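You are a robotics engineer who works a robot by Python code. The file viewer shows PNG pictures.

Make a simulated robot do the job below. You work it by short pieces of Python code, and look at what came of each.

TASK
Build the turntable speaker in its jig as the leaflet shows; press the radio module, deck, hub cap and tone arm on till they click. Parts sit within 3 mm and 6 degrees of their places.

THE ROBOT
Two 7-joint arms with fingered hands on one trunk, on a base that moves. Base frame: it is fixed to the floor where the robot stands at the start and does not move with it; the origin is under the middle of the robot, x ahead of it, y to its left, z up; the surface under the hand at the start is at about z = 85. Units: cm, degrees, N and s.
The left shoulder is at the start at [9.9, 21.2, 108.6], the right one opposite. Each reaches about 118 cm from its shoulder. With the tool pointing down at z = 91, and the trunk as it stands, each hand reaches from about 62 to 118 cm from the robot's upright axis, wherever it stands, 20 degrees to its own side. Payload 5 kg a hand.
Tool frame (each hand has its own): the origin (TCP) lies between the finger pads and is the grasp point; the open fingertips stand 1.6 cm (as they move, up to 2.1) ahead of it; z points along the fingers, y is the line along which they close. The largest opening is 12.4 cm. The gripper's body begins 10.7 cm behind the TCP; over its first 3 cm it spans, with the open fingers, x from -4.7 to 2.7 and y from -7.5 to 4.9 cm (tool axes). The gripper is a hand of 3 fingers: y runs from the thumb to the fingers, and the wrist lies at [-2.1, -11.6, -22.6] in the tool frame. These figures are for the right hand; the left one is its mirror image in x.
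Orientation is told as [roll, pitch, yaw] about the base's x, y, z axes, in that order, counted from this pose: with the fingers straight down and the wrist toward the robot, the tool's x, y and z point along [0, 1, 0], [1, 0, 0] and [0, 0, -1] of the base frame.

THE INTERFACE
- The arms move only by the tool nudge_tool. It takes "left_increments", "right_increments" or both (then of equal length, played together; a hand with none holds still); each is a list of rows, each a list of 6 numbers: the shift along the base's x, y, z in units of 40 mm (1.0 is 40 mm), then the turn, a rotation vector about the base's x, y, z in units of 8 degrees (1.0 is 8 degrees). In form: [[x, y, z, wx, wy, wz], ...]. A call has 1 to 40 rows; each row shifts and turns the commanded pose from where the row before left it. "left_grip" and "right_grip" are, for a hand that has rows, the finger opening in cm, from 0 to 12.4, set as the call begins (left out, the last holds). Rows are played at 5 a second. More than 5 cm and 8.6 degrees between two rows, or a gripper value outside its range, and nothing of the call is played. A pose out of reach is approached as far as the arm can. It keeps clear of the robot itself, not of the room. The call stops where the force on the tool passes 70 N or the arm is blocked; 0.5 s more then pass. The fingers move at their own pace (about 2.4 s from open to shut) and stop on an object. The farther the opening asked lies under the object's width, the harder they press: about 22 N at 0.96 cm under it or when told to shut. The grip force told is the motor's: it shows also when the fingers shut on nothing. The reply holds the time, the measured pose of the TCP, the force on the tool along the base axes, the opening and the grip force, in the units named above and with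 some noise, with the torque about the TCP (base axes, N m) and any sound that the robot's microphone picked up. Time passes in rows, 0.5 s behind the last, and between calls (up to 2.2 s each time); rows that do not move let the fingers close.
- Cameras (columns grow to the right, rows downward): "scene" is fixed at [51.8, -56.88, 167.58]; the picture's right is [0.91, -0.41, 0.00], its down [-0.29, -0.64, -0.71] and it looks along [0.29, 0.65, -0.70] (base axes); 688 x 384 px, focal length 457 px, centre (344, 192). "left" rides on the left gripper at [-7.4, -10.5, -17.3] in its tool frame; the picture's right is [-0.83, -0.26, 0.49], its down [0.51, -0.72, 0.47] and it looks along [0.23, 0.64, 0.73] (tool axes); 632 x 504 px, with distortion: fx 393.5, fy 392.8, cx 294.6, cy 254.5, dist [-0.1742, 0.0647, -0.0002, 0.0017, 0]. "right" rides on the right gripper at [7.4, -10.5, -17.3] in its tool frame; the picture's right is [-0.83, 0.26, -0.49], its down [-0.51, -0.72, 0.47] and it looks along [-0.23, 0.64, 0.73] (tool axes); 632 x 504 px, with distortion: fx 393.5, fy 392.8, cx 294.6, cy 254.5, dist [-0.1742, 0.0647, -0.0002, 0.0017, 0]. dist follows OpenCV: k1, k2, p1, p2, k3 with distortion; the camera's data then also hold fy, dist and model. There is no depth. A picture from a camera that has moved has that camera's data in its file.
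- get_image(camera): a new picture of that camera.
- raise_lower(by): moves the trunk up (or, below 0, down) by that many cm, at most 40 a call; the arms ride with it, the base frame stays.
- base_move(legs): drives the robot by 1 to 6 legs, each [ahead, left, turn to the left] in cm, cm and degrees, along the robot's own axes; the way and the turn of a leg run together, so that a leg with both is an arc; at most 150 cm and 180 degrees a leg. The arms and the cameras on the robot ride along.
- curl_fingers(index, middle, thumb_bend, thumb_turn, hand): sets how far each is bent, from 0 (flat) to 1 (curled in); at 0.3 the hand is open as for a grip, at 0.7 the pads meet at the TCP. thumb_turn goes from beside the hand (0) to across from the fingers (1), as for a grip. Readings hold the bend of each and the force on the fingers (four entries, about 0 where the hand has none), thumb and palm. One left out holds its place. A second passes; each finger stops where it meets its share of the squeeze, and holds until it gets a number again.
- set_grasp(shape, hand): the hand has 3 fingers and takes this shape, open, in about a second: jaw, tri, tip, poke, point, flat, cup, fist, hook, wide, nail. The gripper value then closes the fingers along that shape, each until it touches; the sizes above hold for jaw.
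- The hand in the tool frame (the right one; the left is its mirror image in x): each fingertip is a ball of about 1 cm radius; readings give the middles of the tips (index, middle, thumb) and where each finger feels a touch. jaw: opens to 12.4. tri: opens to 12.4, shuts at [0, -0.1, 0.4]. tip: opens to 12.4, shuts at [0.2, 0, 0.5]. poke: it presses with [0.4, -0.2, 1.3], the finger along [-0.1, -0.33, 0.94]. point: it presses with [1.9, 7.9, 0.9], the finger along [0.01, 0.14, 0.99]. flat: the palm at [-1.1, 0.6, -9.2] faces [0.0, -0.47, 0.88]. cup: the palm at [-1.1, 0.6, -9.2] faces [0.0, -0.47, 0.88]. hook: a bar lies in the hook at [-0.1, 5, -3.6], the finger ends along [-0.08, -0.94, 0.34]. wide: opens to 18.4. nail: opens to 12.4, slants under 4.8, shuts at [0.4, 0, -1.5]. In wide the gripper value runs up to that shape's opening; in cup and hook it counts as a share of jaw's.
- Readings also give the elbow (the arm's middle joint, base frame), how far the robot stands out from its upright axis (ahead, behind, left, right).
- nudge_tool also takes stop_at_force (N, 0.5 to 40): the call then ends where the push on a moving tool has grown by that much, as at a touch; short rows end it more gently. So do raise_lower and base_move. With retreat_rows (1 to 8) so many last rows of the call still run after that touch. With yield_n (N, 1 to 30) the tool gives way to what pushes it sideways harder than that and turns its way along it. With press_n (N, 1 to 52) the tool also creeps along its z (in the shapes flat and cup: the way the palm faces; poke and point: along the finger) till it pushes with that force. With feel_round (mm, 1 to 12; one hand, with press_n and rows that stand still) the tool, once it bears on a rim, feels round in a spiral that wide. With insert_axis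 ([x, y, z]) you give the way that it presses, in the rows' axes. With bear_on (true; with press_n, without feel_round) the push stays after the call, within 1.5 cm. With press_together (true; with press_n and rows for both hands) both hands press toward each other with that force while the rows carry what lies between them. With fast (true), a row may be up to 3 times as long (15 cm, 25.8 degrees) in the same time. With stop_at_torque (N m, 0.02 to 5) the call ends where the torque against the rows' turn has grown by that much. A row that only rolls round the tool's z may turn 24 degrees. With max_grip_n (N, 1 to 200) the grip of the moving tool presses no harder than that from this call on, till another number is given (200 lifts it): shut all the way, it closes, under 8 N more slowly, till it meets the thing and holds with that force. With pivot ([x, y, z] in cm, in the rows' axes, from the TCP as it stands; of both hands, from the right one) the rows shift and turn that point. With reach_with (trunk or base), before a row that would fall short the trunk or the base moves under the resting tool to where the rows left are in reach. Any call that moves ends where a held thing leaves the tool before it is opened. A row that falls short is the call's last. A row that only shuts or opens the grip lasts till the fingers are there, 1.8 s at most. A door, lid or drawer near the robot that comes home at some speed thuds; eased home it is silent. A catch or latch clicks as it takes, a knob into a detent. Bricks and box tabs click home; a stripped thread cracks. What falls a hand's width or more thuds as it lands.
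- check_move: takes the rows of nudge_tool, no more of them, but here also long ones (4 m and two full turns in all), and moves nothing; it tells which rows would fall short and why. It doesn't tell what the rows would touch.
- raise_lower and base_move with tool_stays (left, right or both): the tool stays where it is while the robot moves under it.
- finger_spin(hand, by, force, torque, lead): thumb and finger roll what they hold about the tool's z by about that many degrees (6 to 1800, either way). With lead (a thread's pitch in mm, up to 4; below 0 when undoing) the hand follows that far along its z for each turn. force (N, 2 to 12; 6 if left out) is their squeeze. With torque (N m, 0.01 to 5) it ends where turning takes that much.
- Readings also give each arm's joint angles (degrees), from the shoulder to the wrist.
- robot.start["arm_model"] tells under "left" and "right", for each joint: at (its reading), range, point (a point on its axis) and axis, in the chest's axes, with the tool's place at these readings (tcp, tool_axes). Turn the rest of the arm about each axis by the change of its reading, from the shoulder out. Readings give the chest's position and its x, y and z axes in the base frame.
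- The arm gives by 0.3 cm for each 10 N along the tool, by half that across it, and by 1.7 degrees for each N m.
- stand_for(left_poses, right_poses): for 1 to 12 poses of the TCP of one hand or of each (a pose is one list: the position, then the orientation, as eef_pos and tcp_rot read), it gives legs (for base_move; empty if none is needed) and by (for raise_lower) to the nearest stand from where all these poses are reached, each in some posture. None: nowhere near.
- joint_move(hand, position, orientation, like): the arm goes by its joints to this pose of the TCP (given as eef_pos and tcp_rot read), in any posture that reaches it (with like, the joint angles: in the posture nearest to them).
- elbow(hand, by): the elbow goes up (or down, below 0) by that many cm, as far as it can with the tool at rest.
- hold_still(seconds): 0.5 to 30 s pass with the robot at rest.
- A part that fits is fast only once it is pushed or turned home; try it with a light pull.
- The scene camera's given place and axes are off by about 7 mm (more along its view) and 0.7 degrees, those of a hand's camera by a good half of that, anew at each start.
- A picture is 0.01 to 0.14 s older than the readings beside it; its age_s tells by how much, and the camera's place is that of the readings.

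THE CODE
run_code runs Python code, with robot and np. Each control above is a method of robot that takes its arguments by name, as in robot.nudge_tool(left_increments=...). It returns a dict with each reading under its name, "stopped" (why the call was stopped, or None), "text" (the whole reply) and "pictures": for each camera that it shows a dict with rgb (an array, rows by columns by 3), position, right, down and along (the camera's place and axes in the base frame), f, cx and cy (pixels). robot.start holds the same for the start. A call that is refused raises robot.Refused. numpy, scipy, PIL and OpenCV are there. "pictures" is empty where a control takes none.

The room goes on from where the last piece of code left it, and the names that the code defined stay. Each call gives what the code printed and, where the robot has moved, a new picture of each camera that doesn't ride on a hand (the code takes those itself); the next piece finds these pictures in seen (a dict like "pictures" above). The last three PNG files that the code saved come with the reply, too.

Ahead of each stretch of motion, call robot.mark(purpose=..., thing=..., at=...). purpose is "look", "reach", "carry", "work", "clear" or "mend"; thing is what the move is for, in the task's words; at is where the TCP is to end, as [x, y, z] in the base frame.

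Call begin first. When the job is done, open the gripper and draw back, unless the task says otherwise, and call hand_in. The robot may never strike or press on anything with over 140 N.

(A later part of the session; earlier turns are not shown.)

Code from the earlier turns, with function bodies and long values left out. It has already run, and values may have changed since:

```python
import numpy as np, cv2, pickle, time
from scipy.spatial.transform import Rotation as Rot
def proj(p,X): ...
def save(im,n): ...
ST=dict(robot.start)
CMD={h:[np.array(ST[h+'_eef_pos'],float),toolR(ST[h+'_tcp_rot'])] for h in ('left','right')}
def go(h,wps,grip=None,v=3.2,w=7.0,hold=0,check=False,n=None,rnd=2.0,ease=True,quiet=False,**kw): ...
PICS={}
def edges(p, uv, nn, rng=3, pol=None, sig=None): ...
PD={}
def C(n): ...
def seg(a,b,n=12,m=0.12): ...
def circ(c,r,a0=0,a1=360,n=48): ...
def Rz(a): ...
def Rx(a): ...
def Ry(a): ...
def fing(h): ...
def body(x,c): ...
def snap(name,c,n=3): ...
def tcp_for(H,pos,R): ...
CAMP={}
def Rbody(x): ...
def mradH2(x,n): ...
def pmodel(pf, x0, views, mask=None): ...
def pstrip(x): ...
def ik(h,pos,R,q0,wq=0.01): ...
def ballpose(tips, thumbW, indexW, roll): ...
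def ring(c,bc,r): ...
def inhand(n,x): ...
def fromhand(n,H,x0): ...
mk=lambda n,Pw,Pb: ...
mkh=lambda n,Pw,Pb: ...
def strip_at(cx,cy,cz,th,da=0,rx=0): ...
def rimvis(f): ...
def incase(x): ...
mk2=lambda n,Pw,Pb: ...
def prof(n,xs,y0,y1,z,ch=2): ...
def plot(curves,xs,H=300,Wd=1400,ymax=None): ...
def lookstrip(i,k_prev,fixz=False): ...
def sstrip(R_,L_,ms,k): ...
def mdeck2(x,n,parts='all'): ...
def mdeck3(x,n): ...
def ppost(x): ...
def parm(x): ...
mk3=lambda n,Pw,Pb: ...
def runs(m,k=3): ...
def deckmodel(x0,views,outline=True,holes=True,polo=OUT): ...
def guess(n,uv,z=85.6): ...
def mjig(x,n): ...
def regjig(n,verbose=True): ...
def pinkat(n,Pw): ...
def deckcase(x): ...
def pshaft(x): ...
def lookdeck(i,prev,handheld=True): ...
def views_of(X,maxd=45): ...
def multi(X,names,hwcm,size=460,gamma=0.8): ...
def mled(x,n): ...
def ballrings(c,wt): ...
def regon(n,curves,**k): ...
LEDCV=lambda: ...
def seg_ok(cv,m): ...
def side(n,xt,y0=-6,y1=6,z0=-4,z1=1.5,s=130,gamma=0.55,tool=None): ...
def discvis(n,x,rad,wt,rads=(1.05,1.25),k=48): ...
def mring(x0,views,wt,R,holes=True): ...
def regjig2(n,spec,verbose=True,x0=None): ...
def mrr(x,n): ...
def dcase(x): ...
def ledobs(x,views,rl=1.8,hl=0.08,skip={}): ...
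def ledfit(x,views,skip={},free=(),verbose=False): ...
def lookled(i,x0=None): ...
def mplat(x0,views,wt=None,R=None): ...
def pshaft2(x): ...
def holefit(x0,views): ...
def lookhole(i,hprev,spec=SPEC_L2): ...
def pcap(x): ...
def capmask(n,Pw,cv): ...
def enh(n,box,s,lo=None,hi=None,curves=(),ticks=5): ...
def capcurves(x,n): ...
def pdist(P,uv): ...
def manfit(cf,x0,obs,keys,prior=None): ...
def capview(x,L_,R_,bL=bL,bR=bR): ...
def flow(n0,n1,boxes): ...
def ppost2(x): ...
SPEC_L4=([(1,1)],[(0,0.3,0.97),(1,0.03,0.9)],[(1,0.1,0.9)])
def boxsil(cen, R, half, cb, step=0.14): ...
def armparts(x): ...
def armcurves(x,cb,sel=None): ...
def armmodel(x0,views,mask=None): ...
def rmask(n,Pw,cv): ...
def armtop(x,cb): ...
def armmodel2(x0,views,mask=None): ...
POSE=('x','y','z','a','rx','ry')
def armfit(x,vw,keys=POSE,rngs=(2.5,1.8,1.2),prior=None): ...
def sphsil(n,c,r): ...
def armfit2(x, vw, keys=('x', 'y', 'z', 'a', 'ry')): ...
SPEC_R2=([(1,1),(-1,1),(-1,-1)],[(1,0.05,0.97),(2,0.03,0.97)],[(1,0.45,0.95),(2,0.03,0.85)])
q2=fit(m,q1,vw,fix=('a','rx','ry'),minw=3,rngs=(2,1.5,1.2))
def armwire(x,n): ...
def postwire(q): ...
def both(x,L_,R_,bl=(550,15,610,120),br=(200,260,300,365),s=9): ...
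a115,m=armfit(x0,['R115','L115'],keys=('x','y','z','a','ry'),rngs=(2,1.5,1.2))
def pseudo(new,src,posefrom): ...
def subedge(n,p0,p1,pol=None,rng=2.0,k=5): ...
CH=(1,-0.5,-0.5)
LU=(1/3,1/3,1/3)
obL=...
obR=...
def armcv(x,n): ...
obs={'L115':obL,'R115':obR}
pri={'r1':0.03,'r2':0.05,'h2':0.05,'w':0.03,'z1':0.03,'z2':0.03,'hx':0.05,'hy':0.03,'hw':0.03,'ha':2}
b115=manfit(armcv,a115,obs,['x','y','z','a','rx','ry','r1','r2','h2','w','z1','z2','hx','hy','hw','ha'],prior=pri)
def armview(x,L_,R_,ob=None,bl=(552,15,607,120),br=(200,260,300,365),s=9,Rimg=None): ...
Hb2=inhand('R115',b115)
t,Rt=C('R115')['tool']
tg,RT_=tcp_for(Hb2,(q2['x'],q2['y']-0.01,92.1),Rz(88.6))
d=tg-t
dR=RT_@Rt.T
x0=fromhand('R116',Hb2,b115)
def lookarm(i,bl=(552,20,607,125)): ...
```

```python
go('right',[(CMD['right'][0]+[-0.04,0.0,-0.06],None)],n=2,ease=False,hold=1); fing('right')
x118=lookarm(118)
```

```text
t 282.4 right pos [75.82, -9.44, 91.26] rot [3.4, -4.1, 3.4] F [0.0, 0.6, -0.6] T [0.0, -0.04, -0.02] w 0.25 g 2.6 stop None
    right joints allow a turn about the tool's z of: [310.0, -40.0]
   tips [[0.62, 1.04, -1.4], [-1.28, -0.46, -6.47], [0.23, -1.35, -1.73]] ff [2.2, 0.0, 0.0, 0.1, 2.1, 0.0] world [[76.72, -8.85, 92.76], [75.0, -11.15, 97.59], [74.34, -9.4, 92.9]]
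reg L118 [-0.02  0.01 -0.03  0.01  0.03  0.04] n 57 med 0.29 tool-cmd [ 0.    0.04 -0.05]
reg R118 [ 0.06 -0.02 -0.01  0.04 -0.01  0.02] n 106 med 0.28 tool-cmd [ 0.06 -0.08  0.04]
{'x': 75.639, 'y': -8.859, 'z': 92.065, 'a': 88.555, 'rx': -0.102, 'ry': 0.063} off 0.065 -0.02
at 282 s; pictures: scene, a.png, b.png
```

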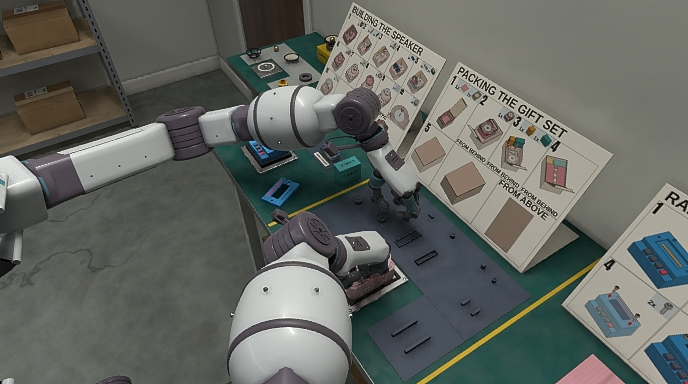

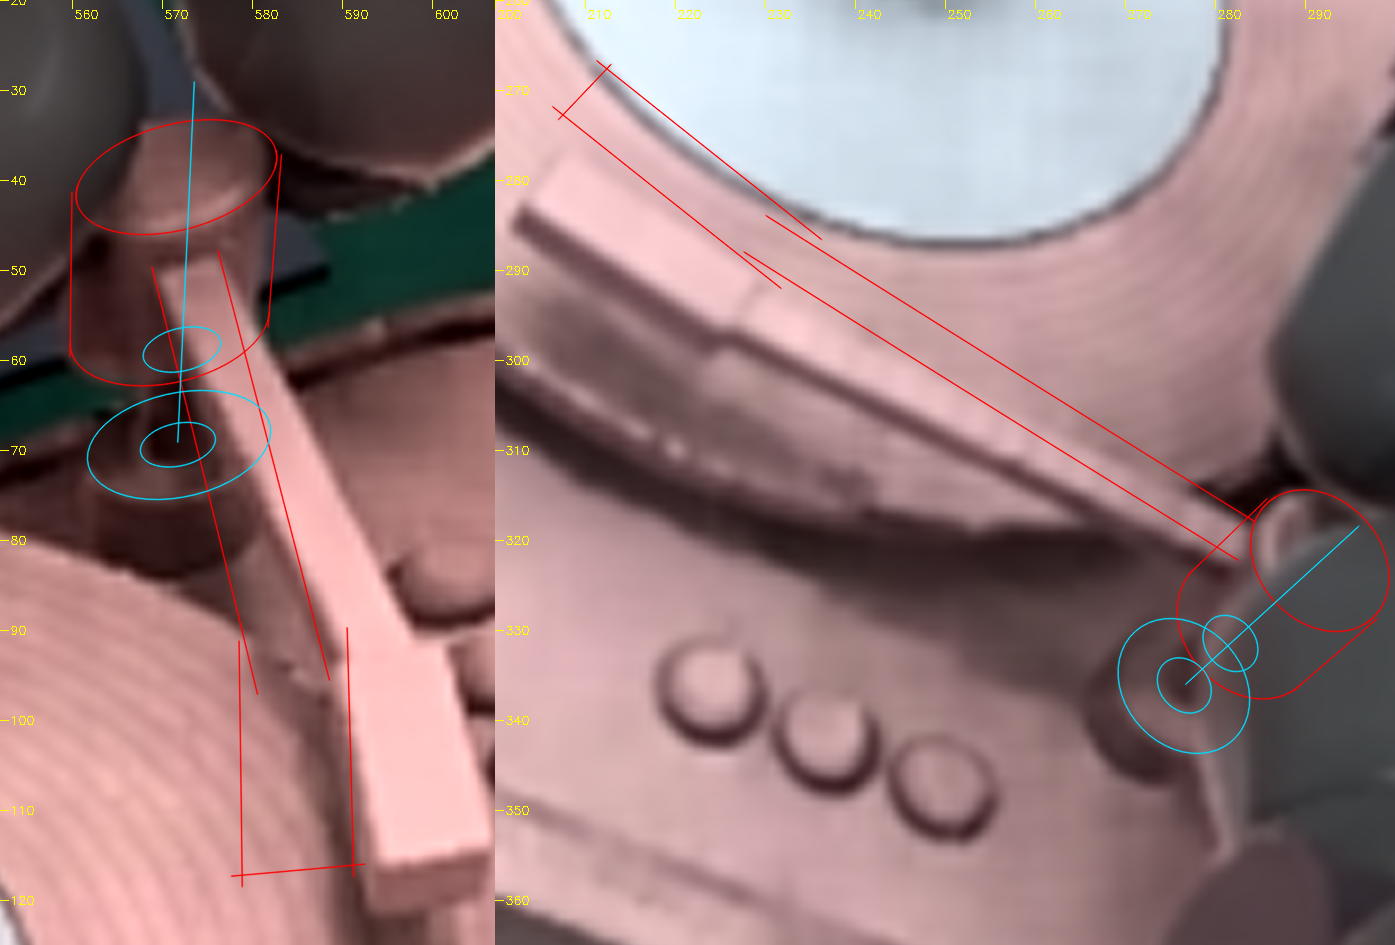

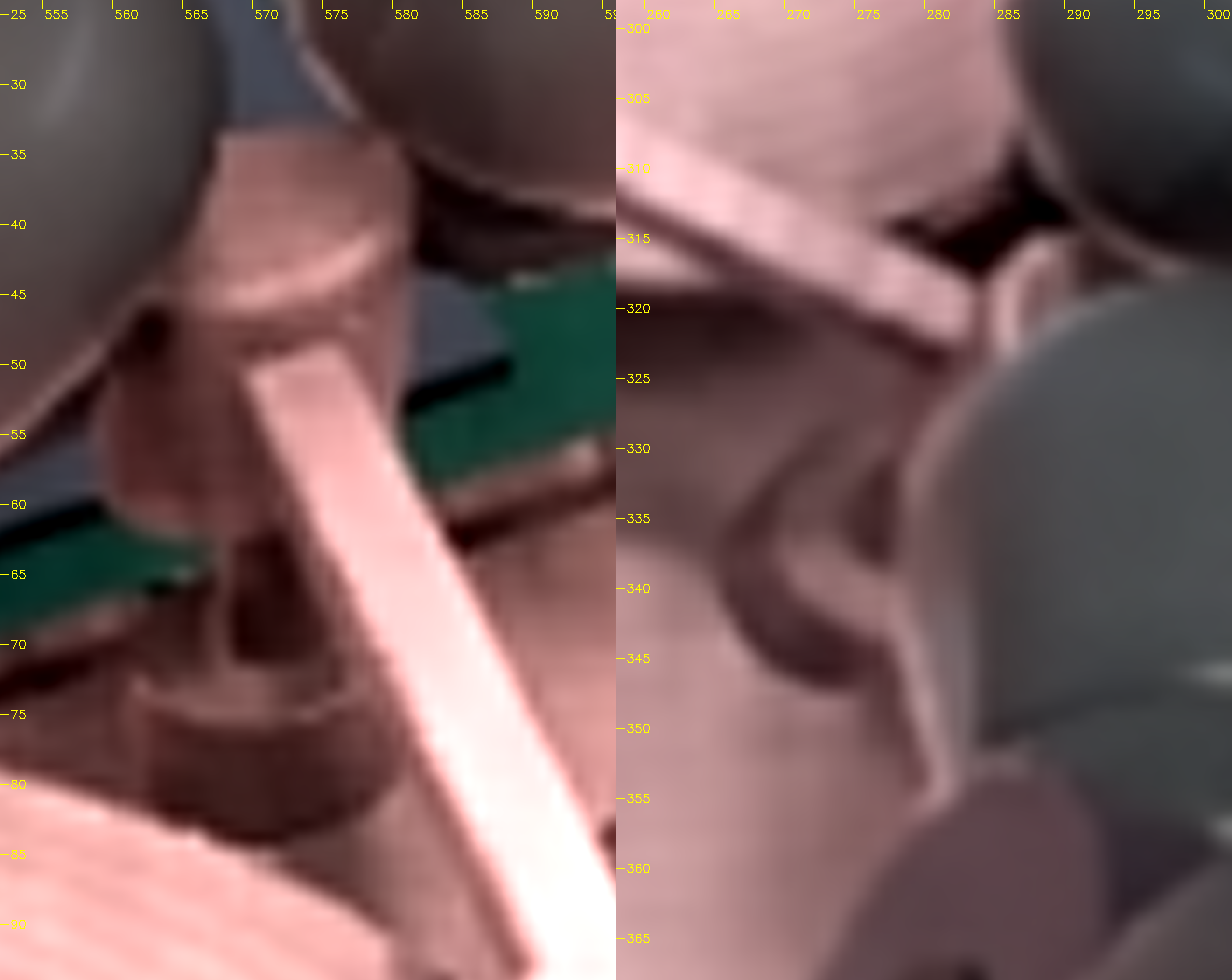

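```python
POLS={'s1':CH,'s2':CH}
def autoobs(x,L_,R_,rng=1.6):
    out={}
    for n in (L_,R_):
        cv=armcv(x,n); ob={}
        def se(k,i0,i1,pol,N=5,rng=rng):
            uv=proj(C(n),cv[k]); idx=np.linspace(i0*(len(uv)-1),i1*(len(uv)-1),N); P=np.c_[np.interp(idx,np.arange(len(uv)),uv[:,0]),np.interp(idx,np.arange(len(uv)),uv[:,1])]
            t=np.gradient(P,axis=0); t/=np.linalg.norm(t,axis=1,keepdims=True); nn=np.c_[-t[:,1],t[:,0]]
            e1,w1=edges(PICS[n],P,nn,rng,pol); e2,w2=edges(PICS[n],P,nn,rng,tuple(-np.array(pol))); e,w=(e1,w1) if w1.sum()>w2.sum() else (e2,w2)
            ob.setdefault(k,[]); ob[k]+=[tuple(q) for q,ww in zip(e,w) if ww>3]
        if n[0]=='L':
            se('rodL',0.1,0.85,LU,7); se('rodR',0.1,0.85,LU,7); se('hL',0.2,0.85,LU,4); se('hR',0.2,0.85,LU,4); se('hE',0.25,0.75,LU,3)
        else:
            se('rodL',0.15,0.85,LU,7); se('hL',0.2,0.85,LU,4); se('rodR',0.03,0.12,LU,2)
        out[n]=ob
    return out
x0=dict(x118); x0.update(x=x118['x']+0.03,a=95.7)
ob=autoobs(x0,'L118','R118')
ob['L118'].update({'s1|s2':subedge('L118',(581.3,43),(580.7,52),CH)+subedge('L118',(558.7,54),(558.9,58),CH,k=3),'bot':subedge('L118',(561.5,61.8),(566.5,62.7),CH,k=4),'far':subedge('L118',(569,33.3),(575.5,32.9),CH,k=4)})
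ob['R118'].update({'far|near':subedge('R118',(287,315.6),(290,314.5),LU,k=3,rng=1.5)+subedge('R118',(284.3,321.5),(284.8,318.5),LU,k=2,rng=1.2)})
b118=manfit(armcv,x0,ob,['x','y','z','a','rx','ry'],prior={'rx':5})
save(armview(b118,'L118','R118',ob,bl=(552,20,617,125)),'a.png')
print('bottom',body(b118,np.array([[0,0,-b118['h2']]])),'post',q2['x'],q2['y'],q2['z']+q2['h2'],inhand('R118',b118))
```

```text
{'x': (75.694, 0.009), 'y': (-8.91, 0.01), 'z': (92.041, 0.008), 'a': (95.773, 0.102), 'rx': (1.619, 0.931), 'ry': (1.311, 0.192)} res [ 0.2  0.1  0.   0.2  0.4  0.1  0.2  0.1  0.  -0.1  0.   0.1 -0.1 -0.3  0.2 -0.   0.1 -0.2 -0.5 -0.2  0.   0.1  0.2 -0.  -0.1 -0.   0.1 -0.1 -0.1
 -0.2  0.1 -0.  -0.2 -0.2  0.4  0.1  0.  -0.1 -0.3 -0.2 -0.1 -0.1  0.1 -0.   0.1 -0.   0.1  0.1  0.2  0.  -0.1  0.   0.1  0.1  0.1  0.1  0.  -0.
 -0.   0.   0.1  0. ]
bottom [[75.67 -8.93 91.07]] post 75.57408752308099 -8.839812721458095 90.934960504739 (array([ 0.51, -0.08, -0.81]), array([[ 1.  , -0.04,  0.08],
       [-0.04, -0.99,  0.1 ],
       [ 0.08, -0.1 , -0.99]]))
at 282 s; pictures: a.png
```

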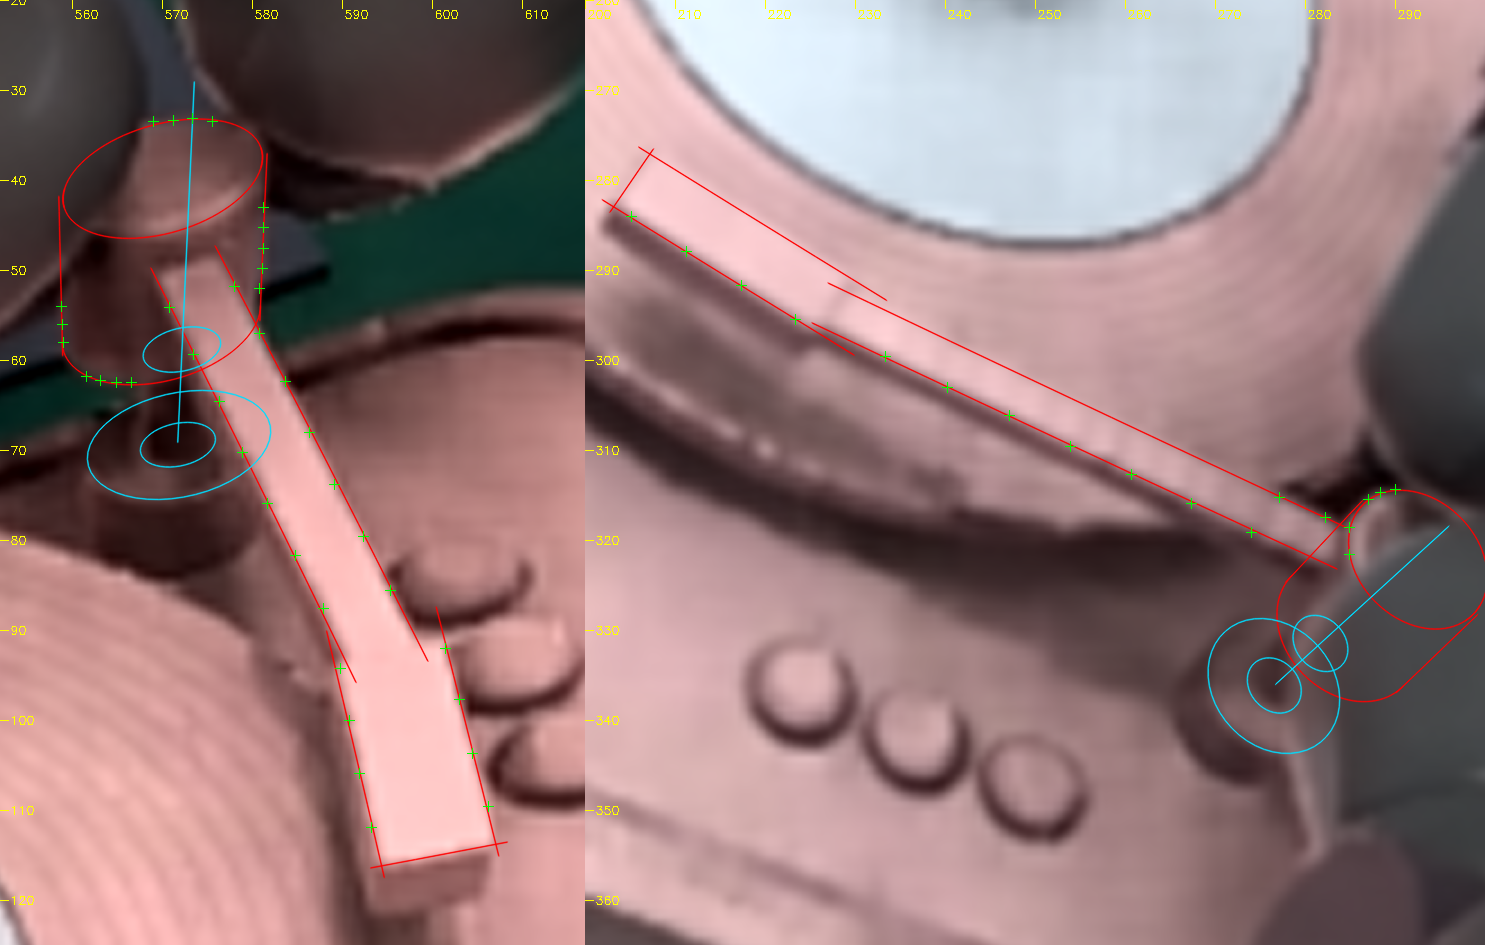

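```python
Hb2=inhand('R118',b118); t,Rt=C('R118')['tool']; b115=b118
Rgoal=Rz(88.6)@Rx(0.5)@Ry(0.3)
tg,RT_=tcp_for(Hb2,(q2['x'],q2['y'],92.05),Rgoal); dR=RT_@Rt.T
newcmd=tg-np.array([0.02,-0.05,-0.01]); print(newcmd-CMD['right'][0],np.degrees(Rot.from_matrix(dR).as_rotvec()))
go('right',[(newcmd,dR@CMD['right'][1])],n=5,hold=1); fing('right')
x119=lookarm(119)
```

```text
[-0.12  0.04  0.05] [ 1.05 -1.08 -7.19]
t 283.7 right pos [75.71, -9.16, 91.27] rot [4.5, -5.2, -3.7] F [-0.4, 0.2, 0.4] T [0.01, -0.02, -0.02] w 0.25 g 2.6 stop None
    right joints allow a turn about the tool's z of: [300.0, -50.0]
   tips [[0.62, 1.04, -1.4], [-1.28, -0.46, -6.47], [0.23, -1.35, -1.73]] ff [2.1, 0.0, 0.0, 0.1, 2.1, 0.0] world [[76.65, -8.71, 92.8], [74.56, -10.87, 97.55], [74.22, -8.97, 92.88]]
reg L119 [-0.02  0.01 -0.03  0.01  0.03  0.03] n 57 med 0.28 tool-cmd [ 0.01  0.04 -0.04]
reg R119 [ 0.06 -0.06  0.01 -0.   -0.    0.14] n 105 med 0.31 tool-cmd [ 0.06 -0.05  0.04]
{'x': 75.615, 'y': -8.843, 'z': 92.103, 'a': 88.897, 'rx': 0.489, 'ry': 0.296} off 0.04 -0.003
at 284 s; pictures: scene, a.png, b.png
```

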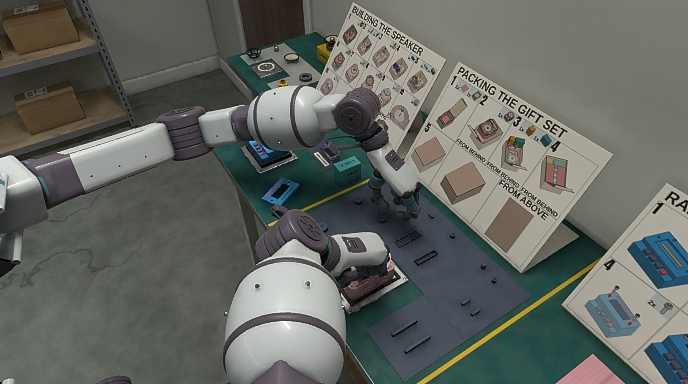

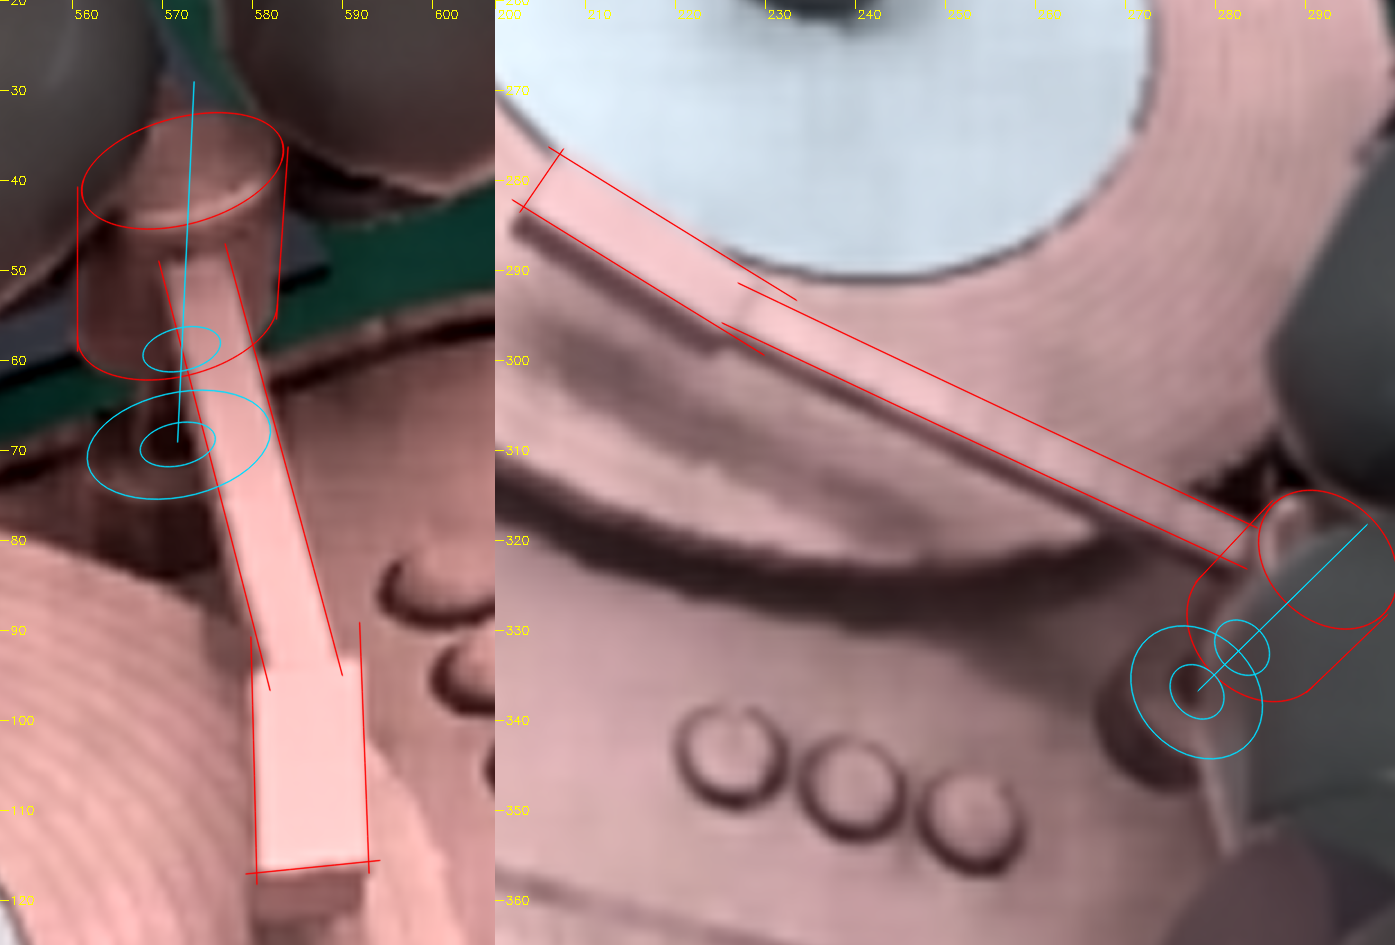

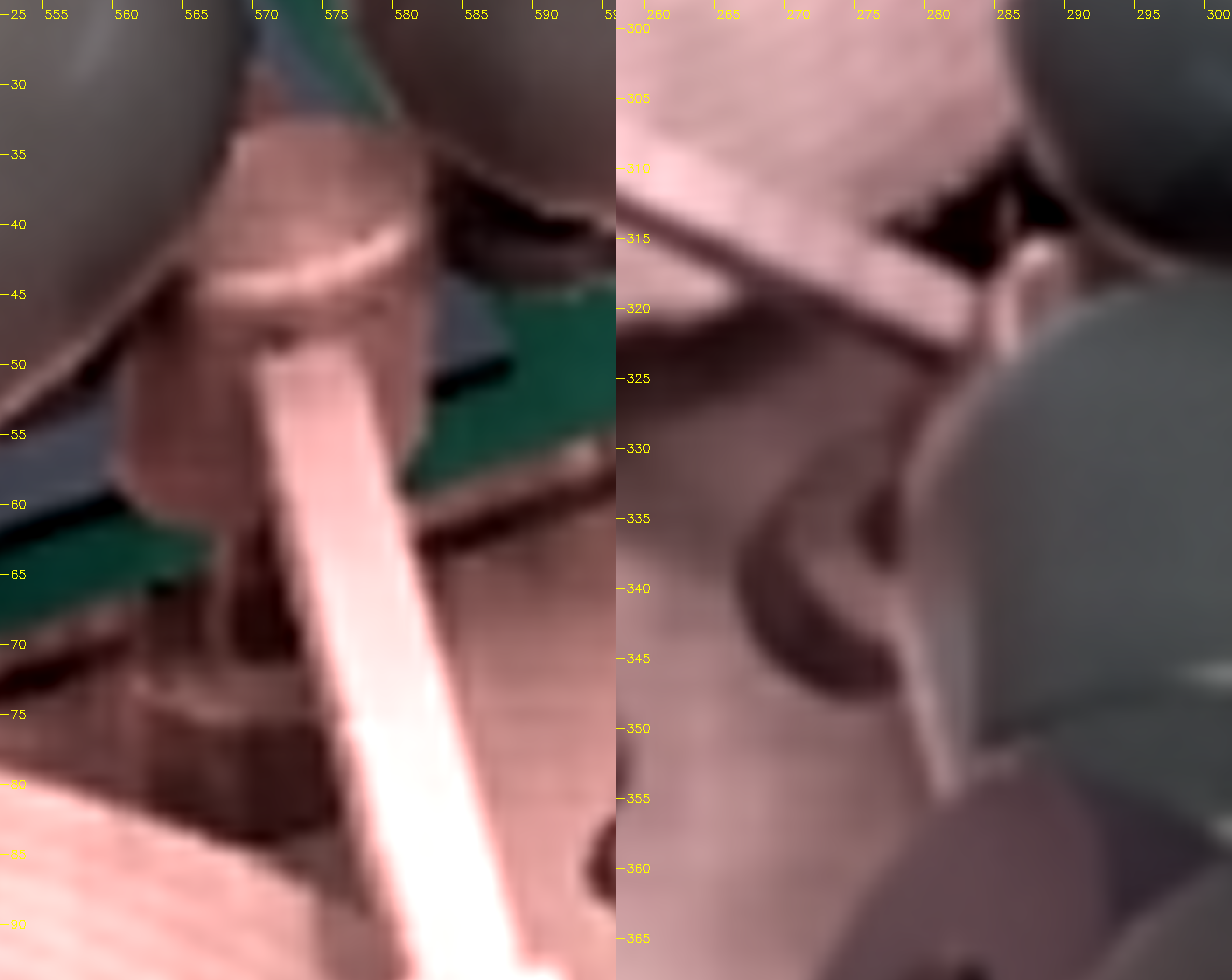

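```python
p0=CMD['right'][0].copy(); R0_=CMD['right'][1].copy()
r=go('right',[(p0+[-0.02,0,-0.08],None),(p0+[-0.02,0,-0.40],None)],v=0.08,rnd=0.01,stop_at_force=2.5,hold=2,ease=False); fing('right'); print(ST.get('right_mean force'))
x120=lookarm(120,bl=(552,24,607,129))
```

```text
t 285.5 right pos [75.6, -9.32, 90.81] rot [4.5, -5.1, -3.6] F [0.8, -0.3, -0.7] T [0.0, -0.02, 0.0] w 0.22 g 2.9 stop None
    right joints allow a turn about the tool's z of: [300.0, -50.0]
   tips [[0.63, 1.01, -1.6], [-1.28, -0.46, -6.47], [0.23, -1.35, -1.73]] ff [2.2, 0.0, 0.1, 0.0, 1.8, 0.0] world [[76.49, -8.87, 92.54], [74.47, -11.04, 97.09], [74.11, -9.13, 92.43]]
[0.41, 0.08, -0.28]
reg L120 [-0.02  0.   -0.01  0.    0.02  0.02] n 57 med 0.29 tool-cmd [ 0.01  0.04 -0.03]
reg R120 [ 0.05 -0.04 -0.03  0.02 -0.03  0.02] n 102 med 0.24 tool-cmd [ 0.02 -0.09 -0.03]
{'x': 75.553, 'y': -8.88, 'z': 91.634, 'a': 88.883, 'rx': 0.562, 'ry': 0.268} off -0.021 -0.04
at 286 s; pictures: scene, a.png, b.png
```

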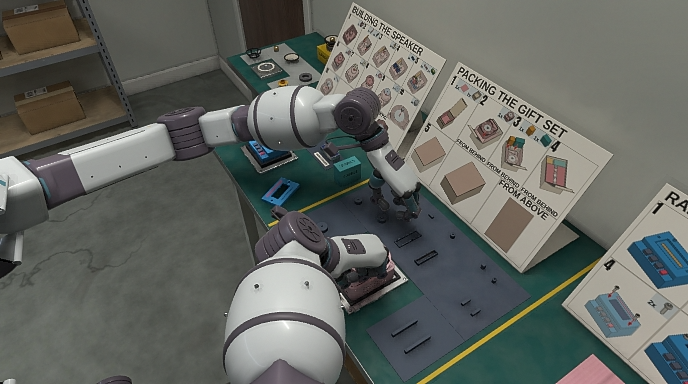

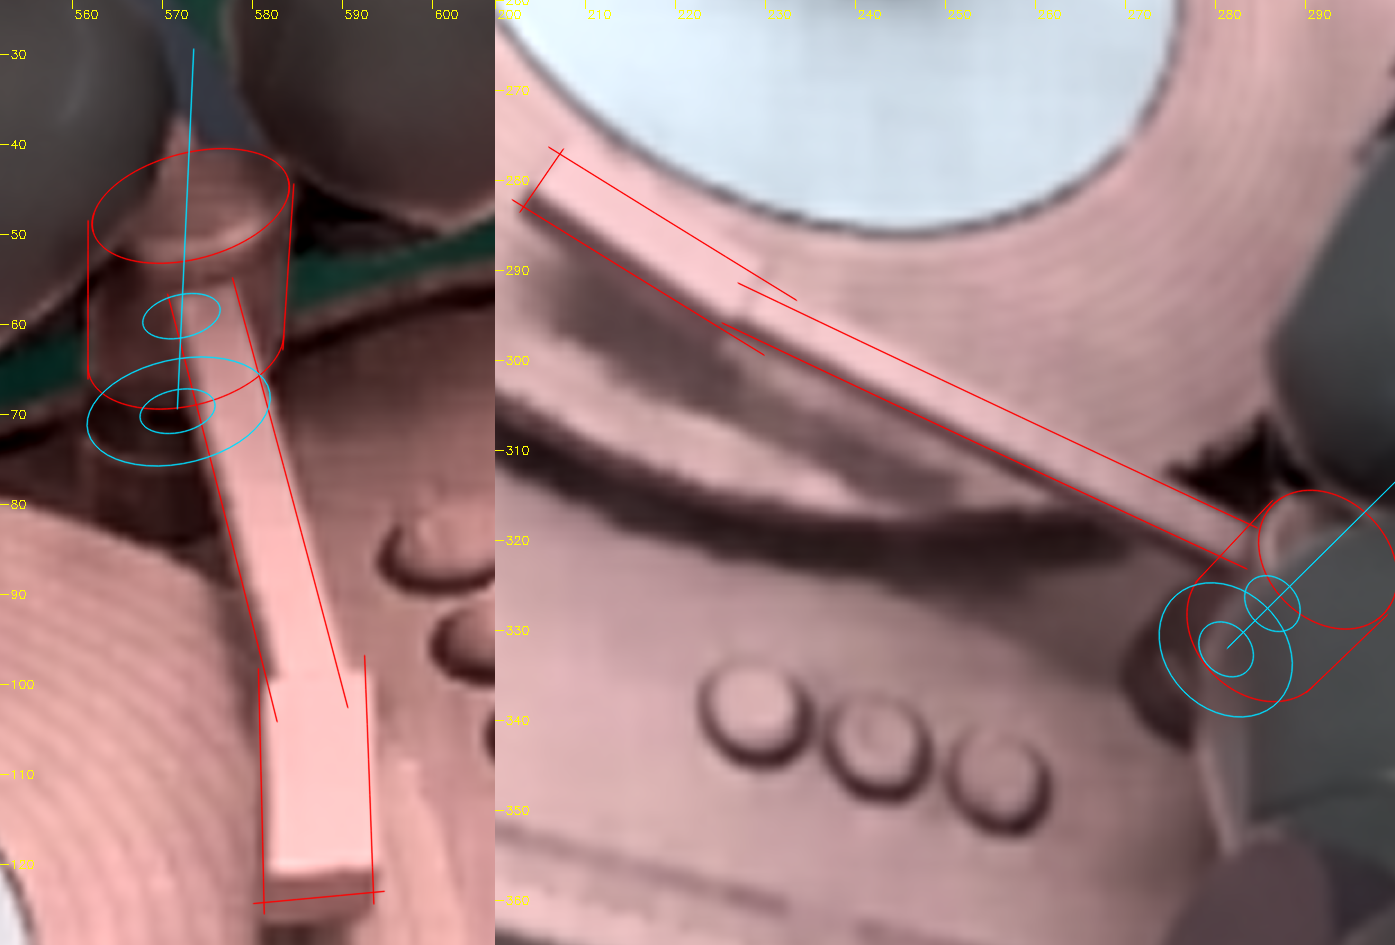

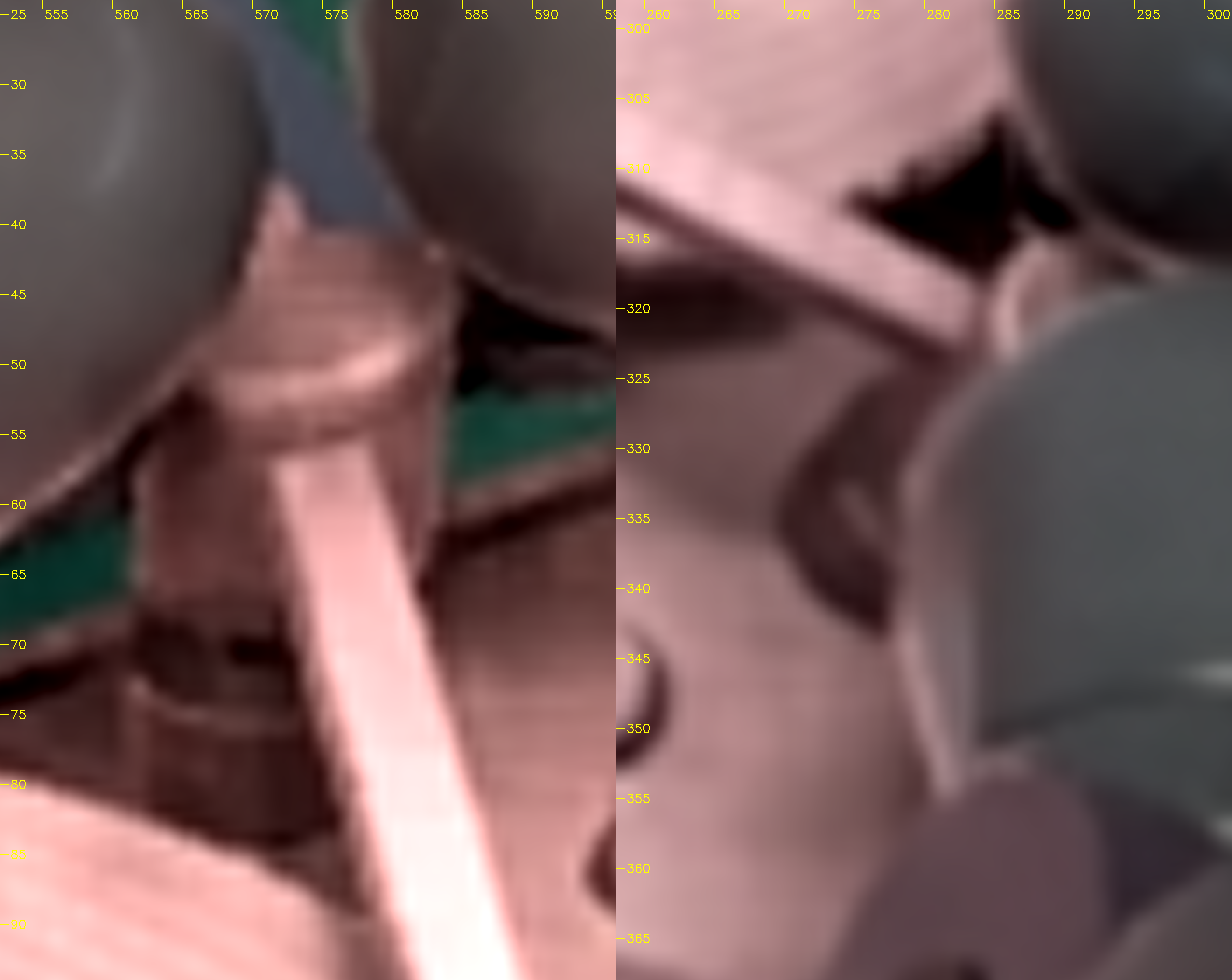

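```python
p0=CMD['right'][0].copy()
r=go('right',[(p0+[0.01,0.03,-0.1],None),(p0+[0.01,0.03,-0.42],None)],v=0.08,rnd=0.01,stop_at_force=2.5,hold=2,ease=False); fing('right'); print(ST.get('right_mean force'))
x121=lookarm(121,bl=(552,28,607,133))
```

```text
t 287.5 right pos [75.72, -9.26, 90.53] rot [4.5, -5.1, -3.6] F [1.1, 0.4, -0.4] T [-0.02, -0.01, 0.01] w 0.13 g 3.9 stop stopped in row 7 (right hand): the force on the tool changed by as much as was asked; the commanded pose now lies on the row's line, as far along as the tool got
    right joints allow a turn about the tool's z of: [300.0, -50.0] | heard: snap | stopped in row 7 (right hand): the force on the tool changed by as much as was asked; the commanded pose now lies on the row's line, as far along as the tool got
   tips [[0.65, 0.96, -1.42], [-1.28, -0.46, -6.47], [0.23, -1.35, -1.73]] ff [2.9, 0.0, 0.0, 0.0, 2.6, 0.0] world [[76.58, -8.78, 92.08], [74.59, -10.98, 96.81], [74.23, -9.07, 92.15]]
None
reg L121 [-0.02  0.01 -0.02  0.01  0.03  0.03] n 57 med 0.29 tool-cmd [ 0.01  0.05 -0.04]
reg R121 [ 0.01 -0.02 -0.05  0.02 -0.03  0.03] n 100 med 0.28 tool-cmd [ 0.   -0.03 -0.04]
{'x': 75.599, 'y': -8.839, 'z': 91.327, 'a': 88.894, 'rx': 0.559, 'ry': 0.27} off 0.025 0.0
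at 288 s; pictures: scene, a.png, b.png
```

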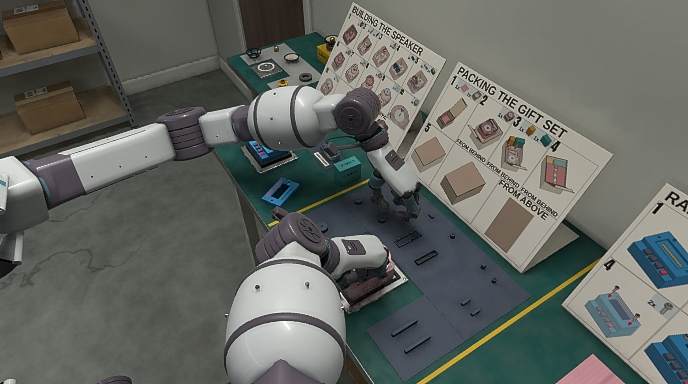

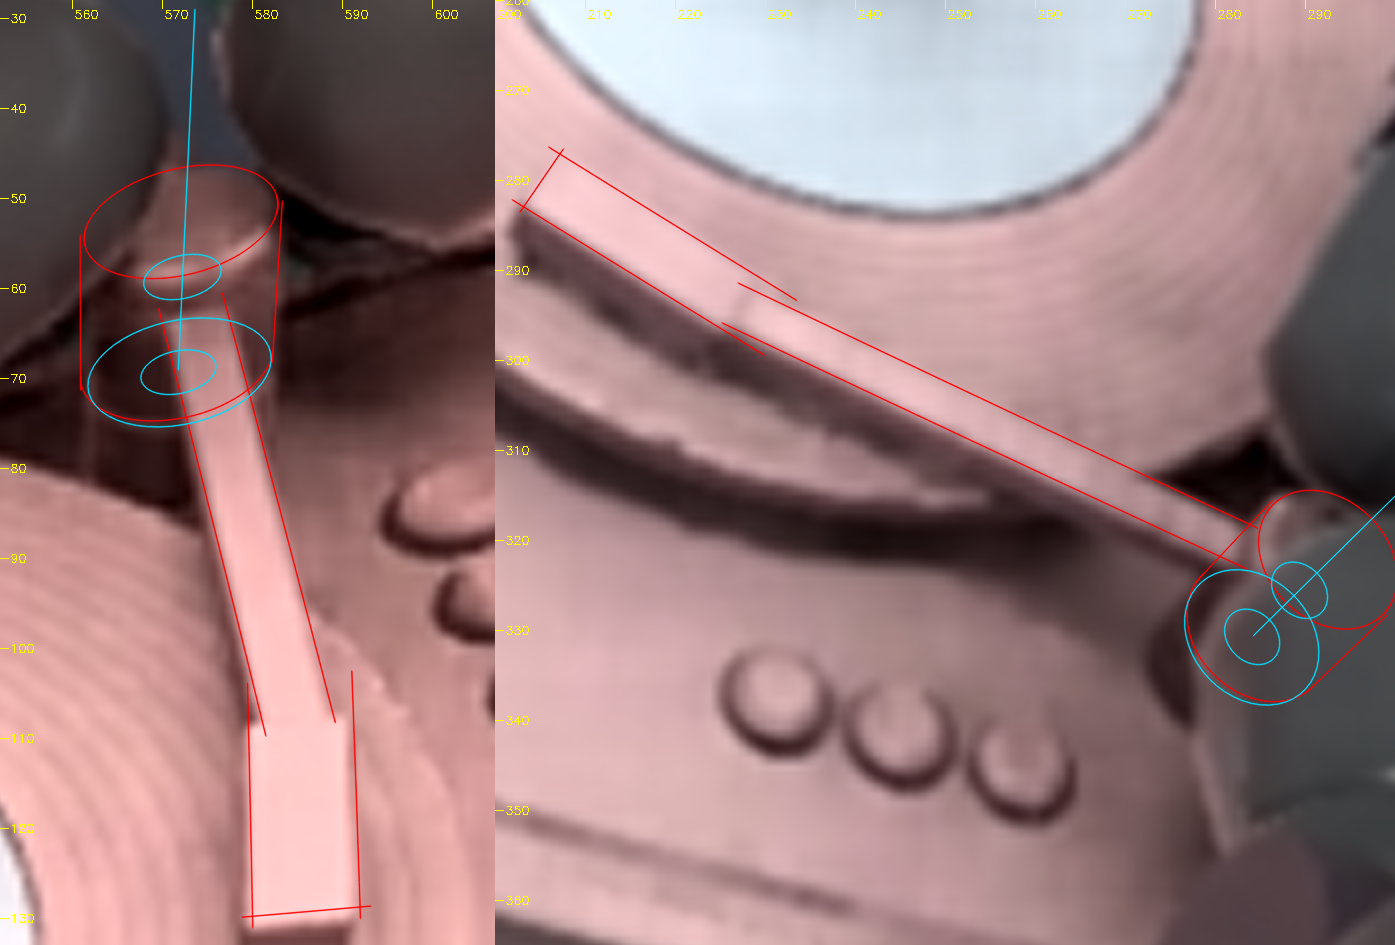

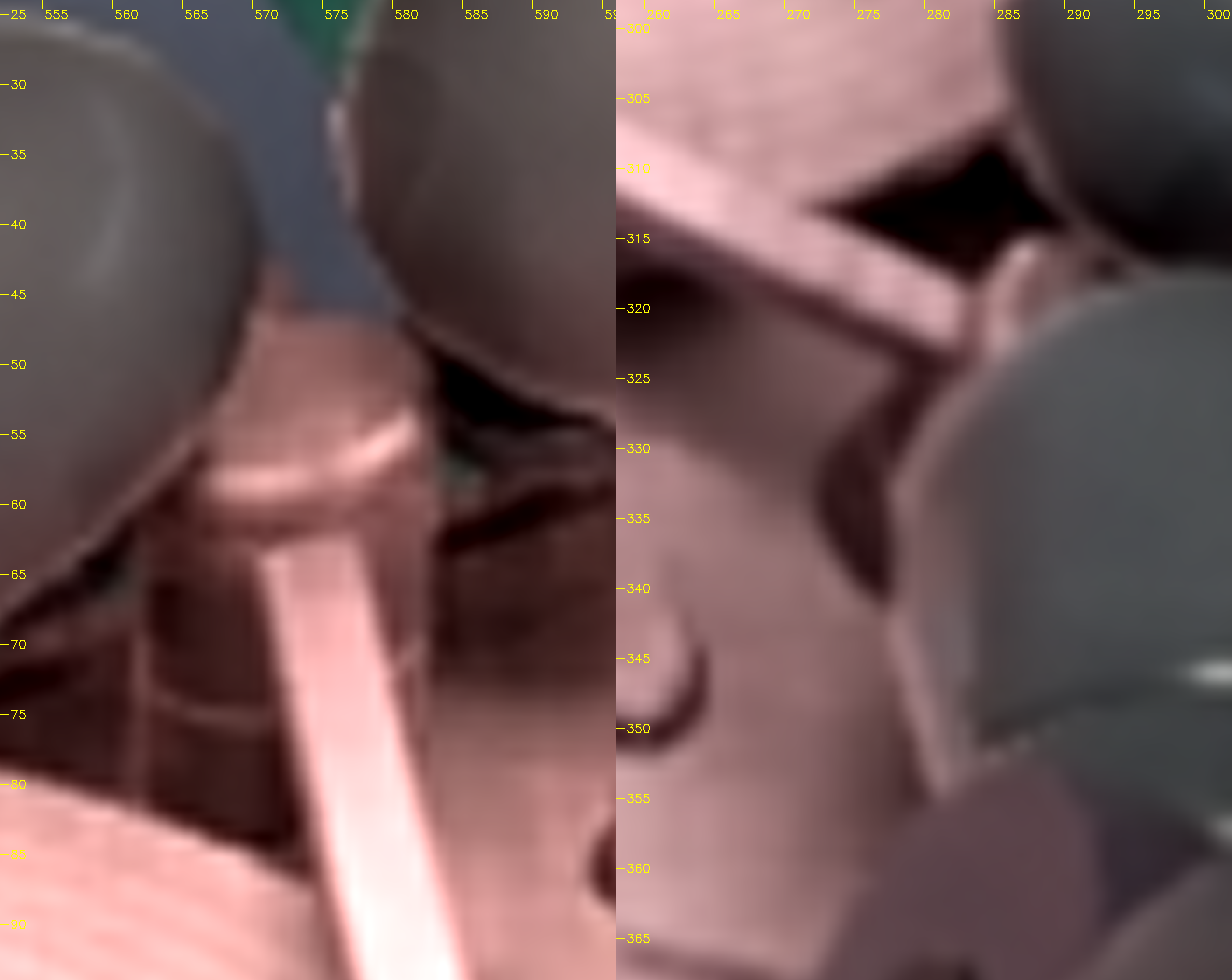

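```python
robot.mark(purpose='work',thing='tone arm',at=[75.7,-9.25,90.7])
go('right',[(CMD['right'][0]+[0,0,0.17],None)],n=2,ease=False,hold=3); fing('right'); print(ST.get('right_mean force'))
x122=lookarm(122,bl=(552,28,607,133))
flow('L121','L122',{'head':(576,104,596,138),'pivot':(565,52,582,70),'label':(520,100,560,150),'knob':(596,76,626,112),'jig':(415,280,445,305)})
```

```text
t 288.6 right pos [75.56, -9.29, 90.62] rot [4.4, -5.1, -3.6] F [-0.2, 0.3, -0.7] T [0.01, -0.01, 0.0] w 0.12 g 2.7 stop None
    right joints allow a turn about the tool's z of: [300.0, -50.0]
   tips [[0.65, 0.96, -1.42], [-1.28, -0.46, -6.47], [0.35, -1.29, -1.7]] ff [1.5, 0.1, 0.0, 0.0, 1.7, 0.1] world [[76.42, -8.8, 92.17], [74.43, -10.99, 96.91], [74.14, -8.98, 92.22]]
[0.1, -0.37, -1.15]
reg L122 [-0.01  0.01 -0.02  0.01  0.03  0.03] n 57 med 0.29 tool-cmd [ 0.01  0.04 -0.04]
reg R122 [ 0.07 -0.03 -0.08  0.03 -0.04  0.02] n 100 med 0.28 tool-cmd [ 0.   -0.03 -0.1 ]
{'x': 75.598, 'y': -8.84, 'z': 91.442, 'a': 88.873, 'rx': 0.553, 'ry': 0.359} off 0.024 -0.0
head -0.05 0.27 0.995
pivot -0.23 0.18 0.974
label -0.17 0.19 0.984
knob -0.06 0.1 0.991
jig 0.07 0.06 0.998
at 289 s; pictures: scene, a.png, b.png
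```

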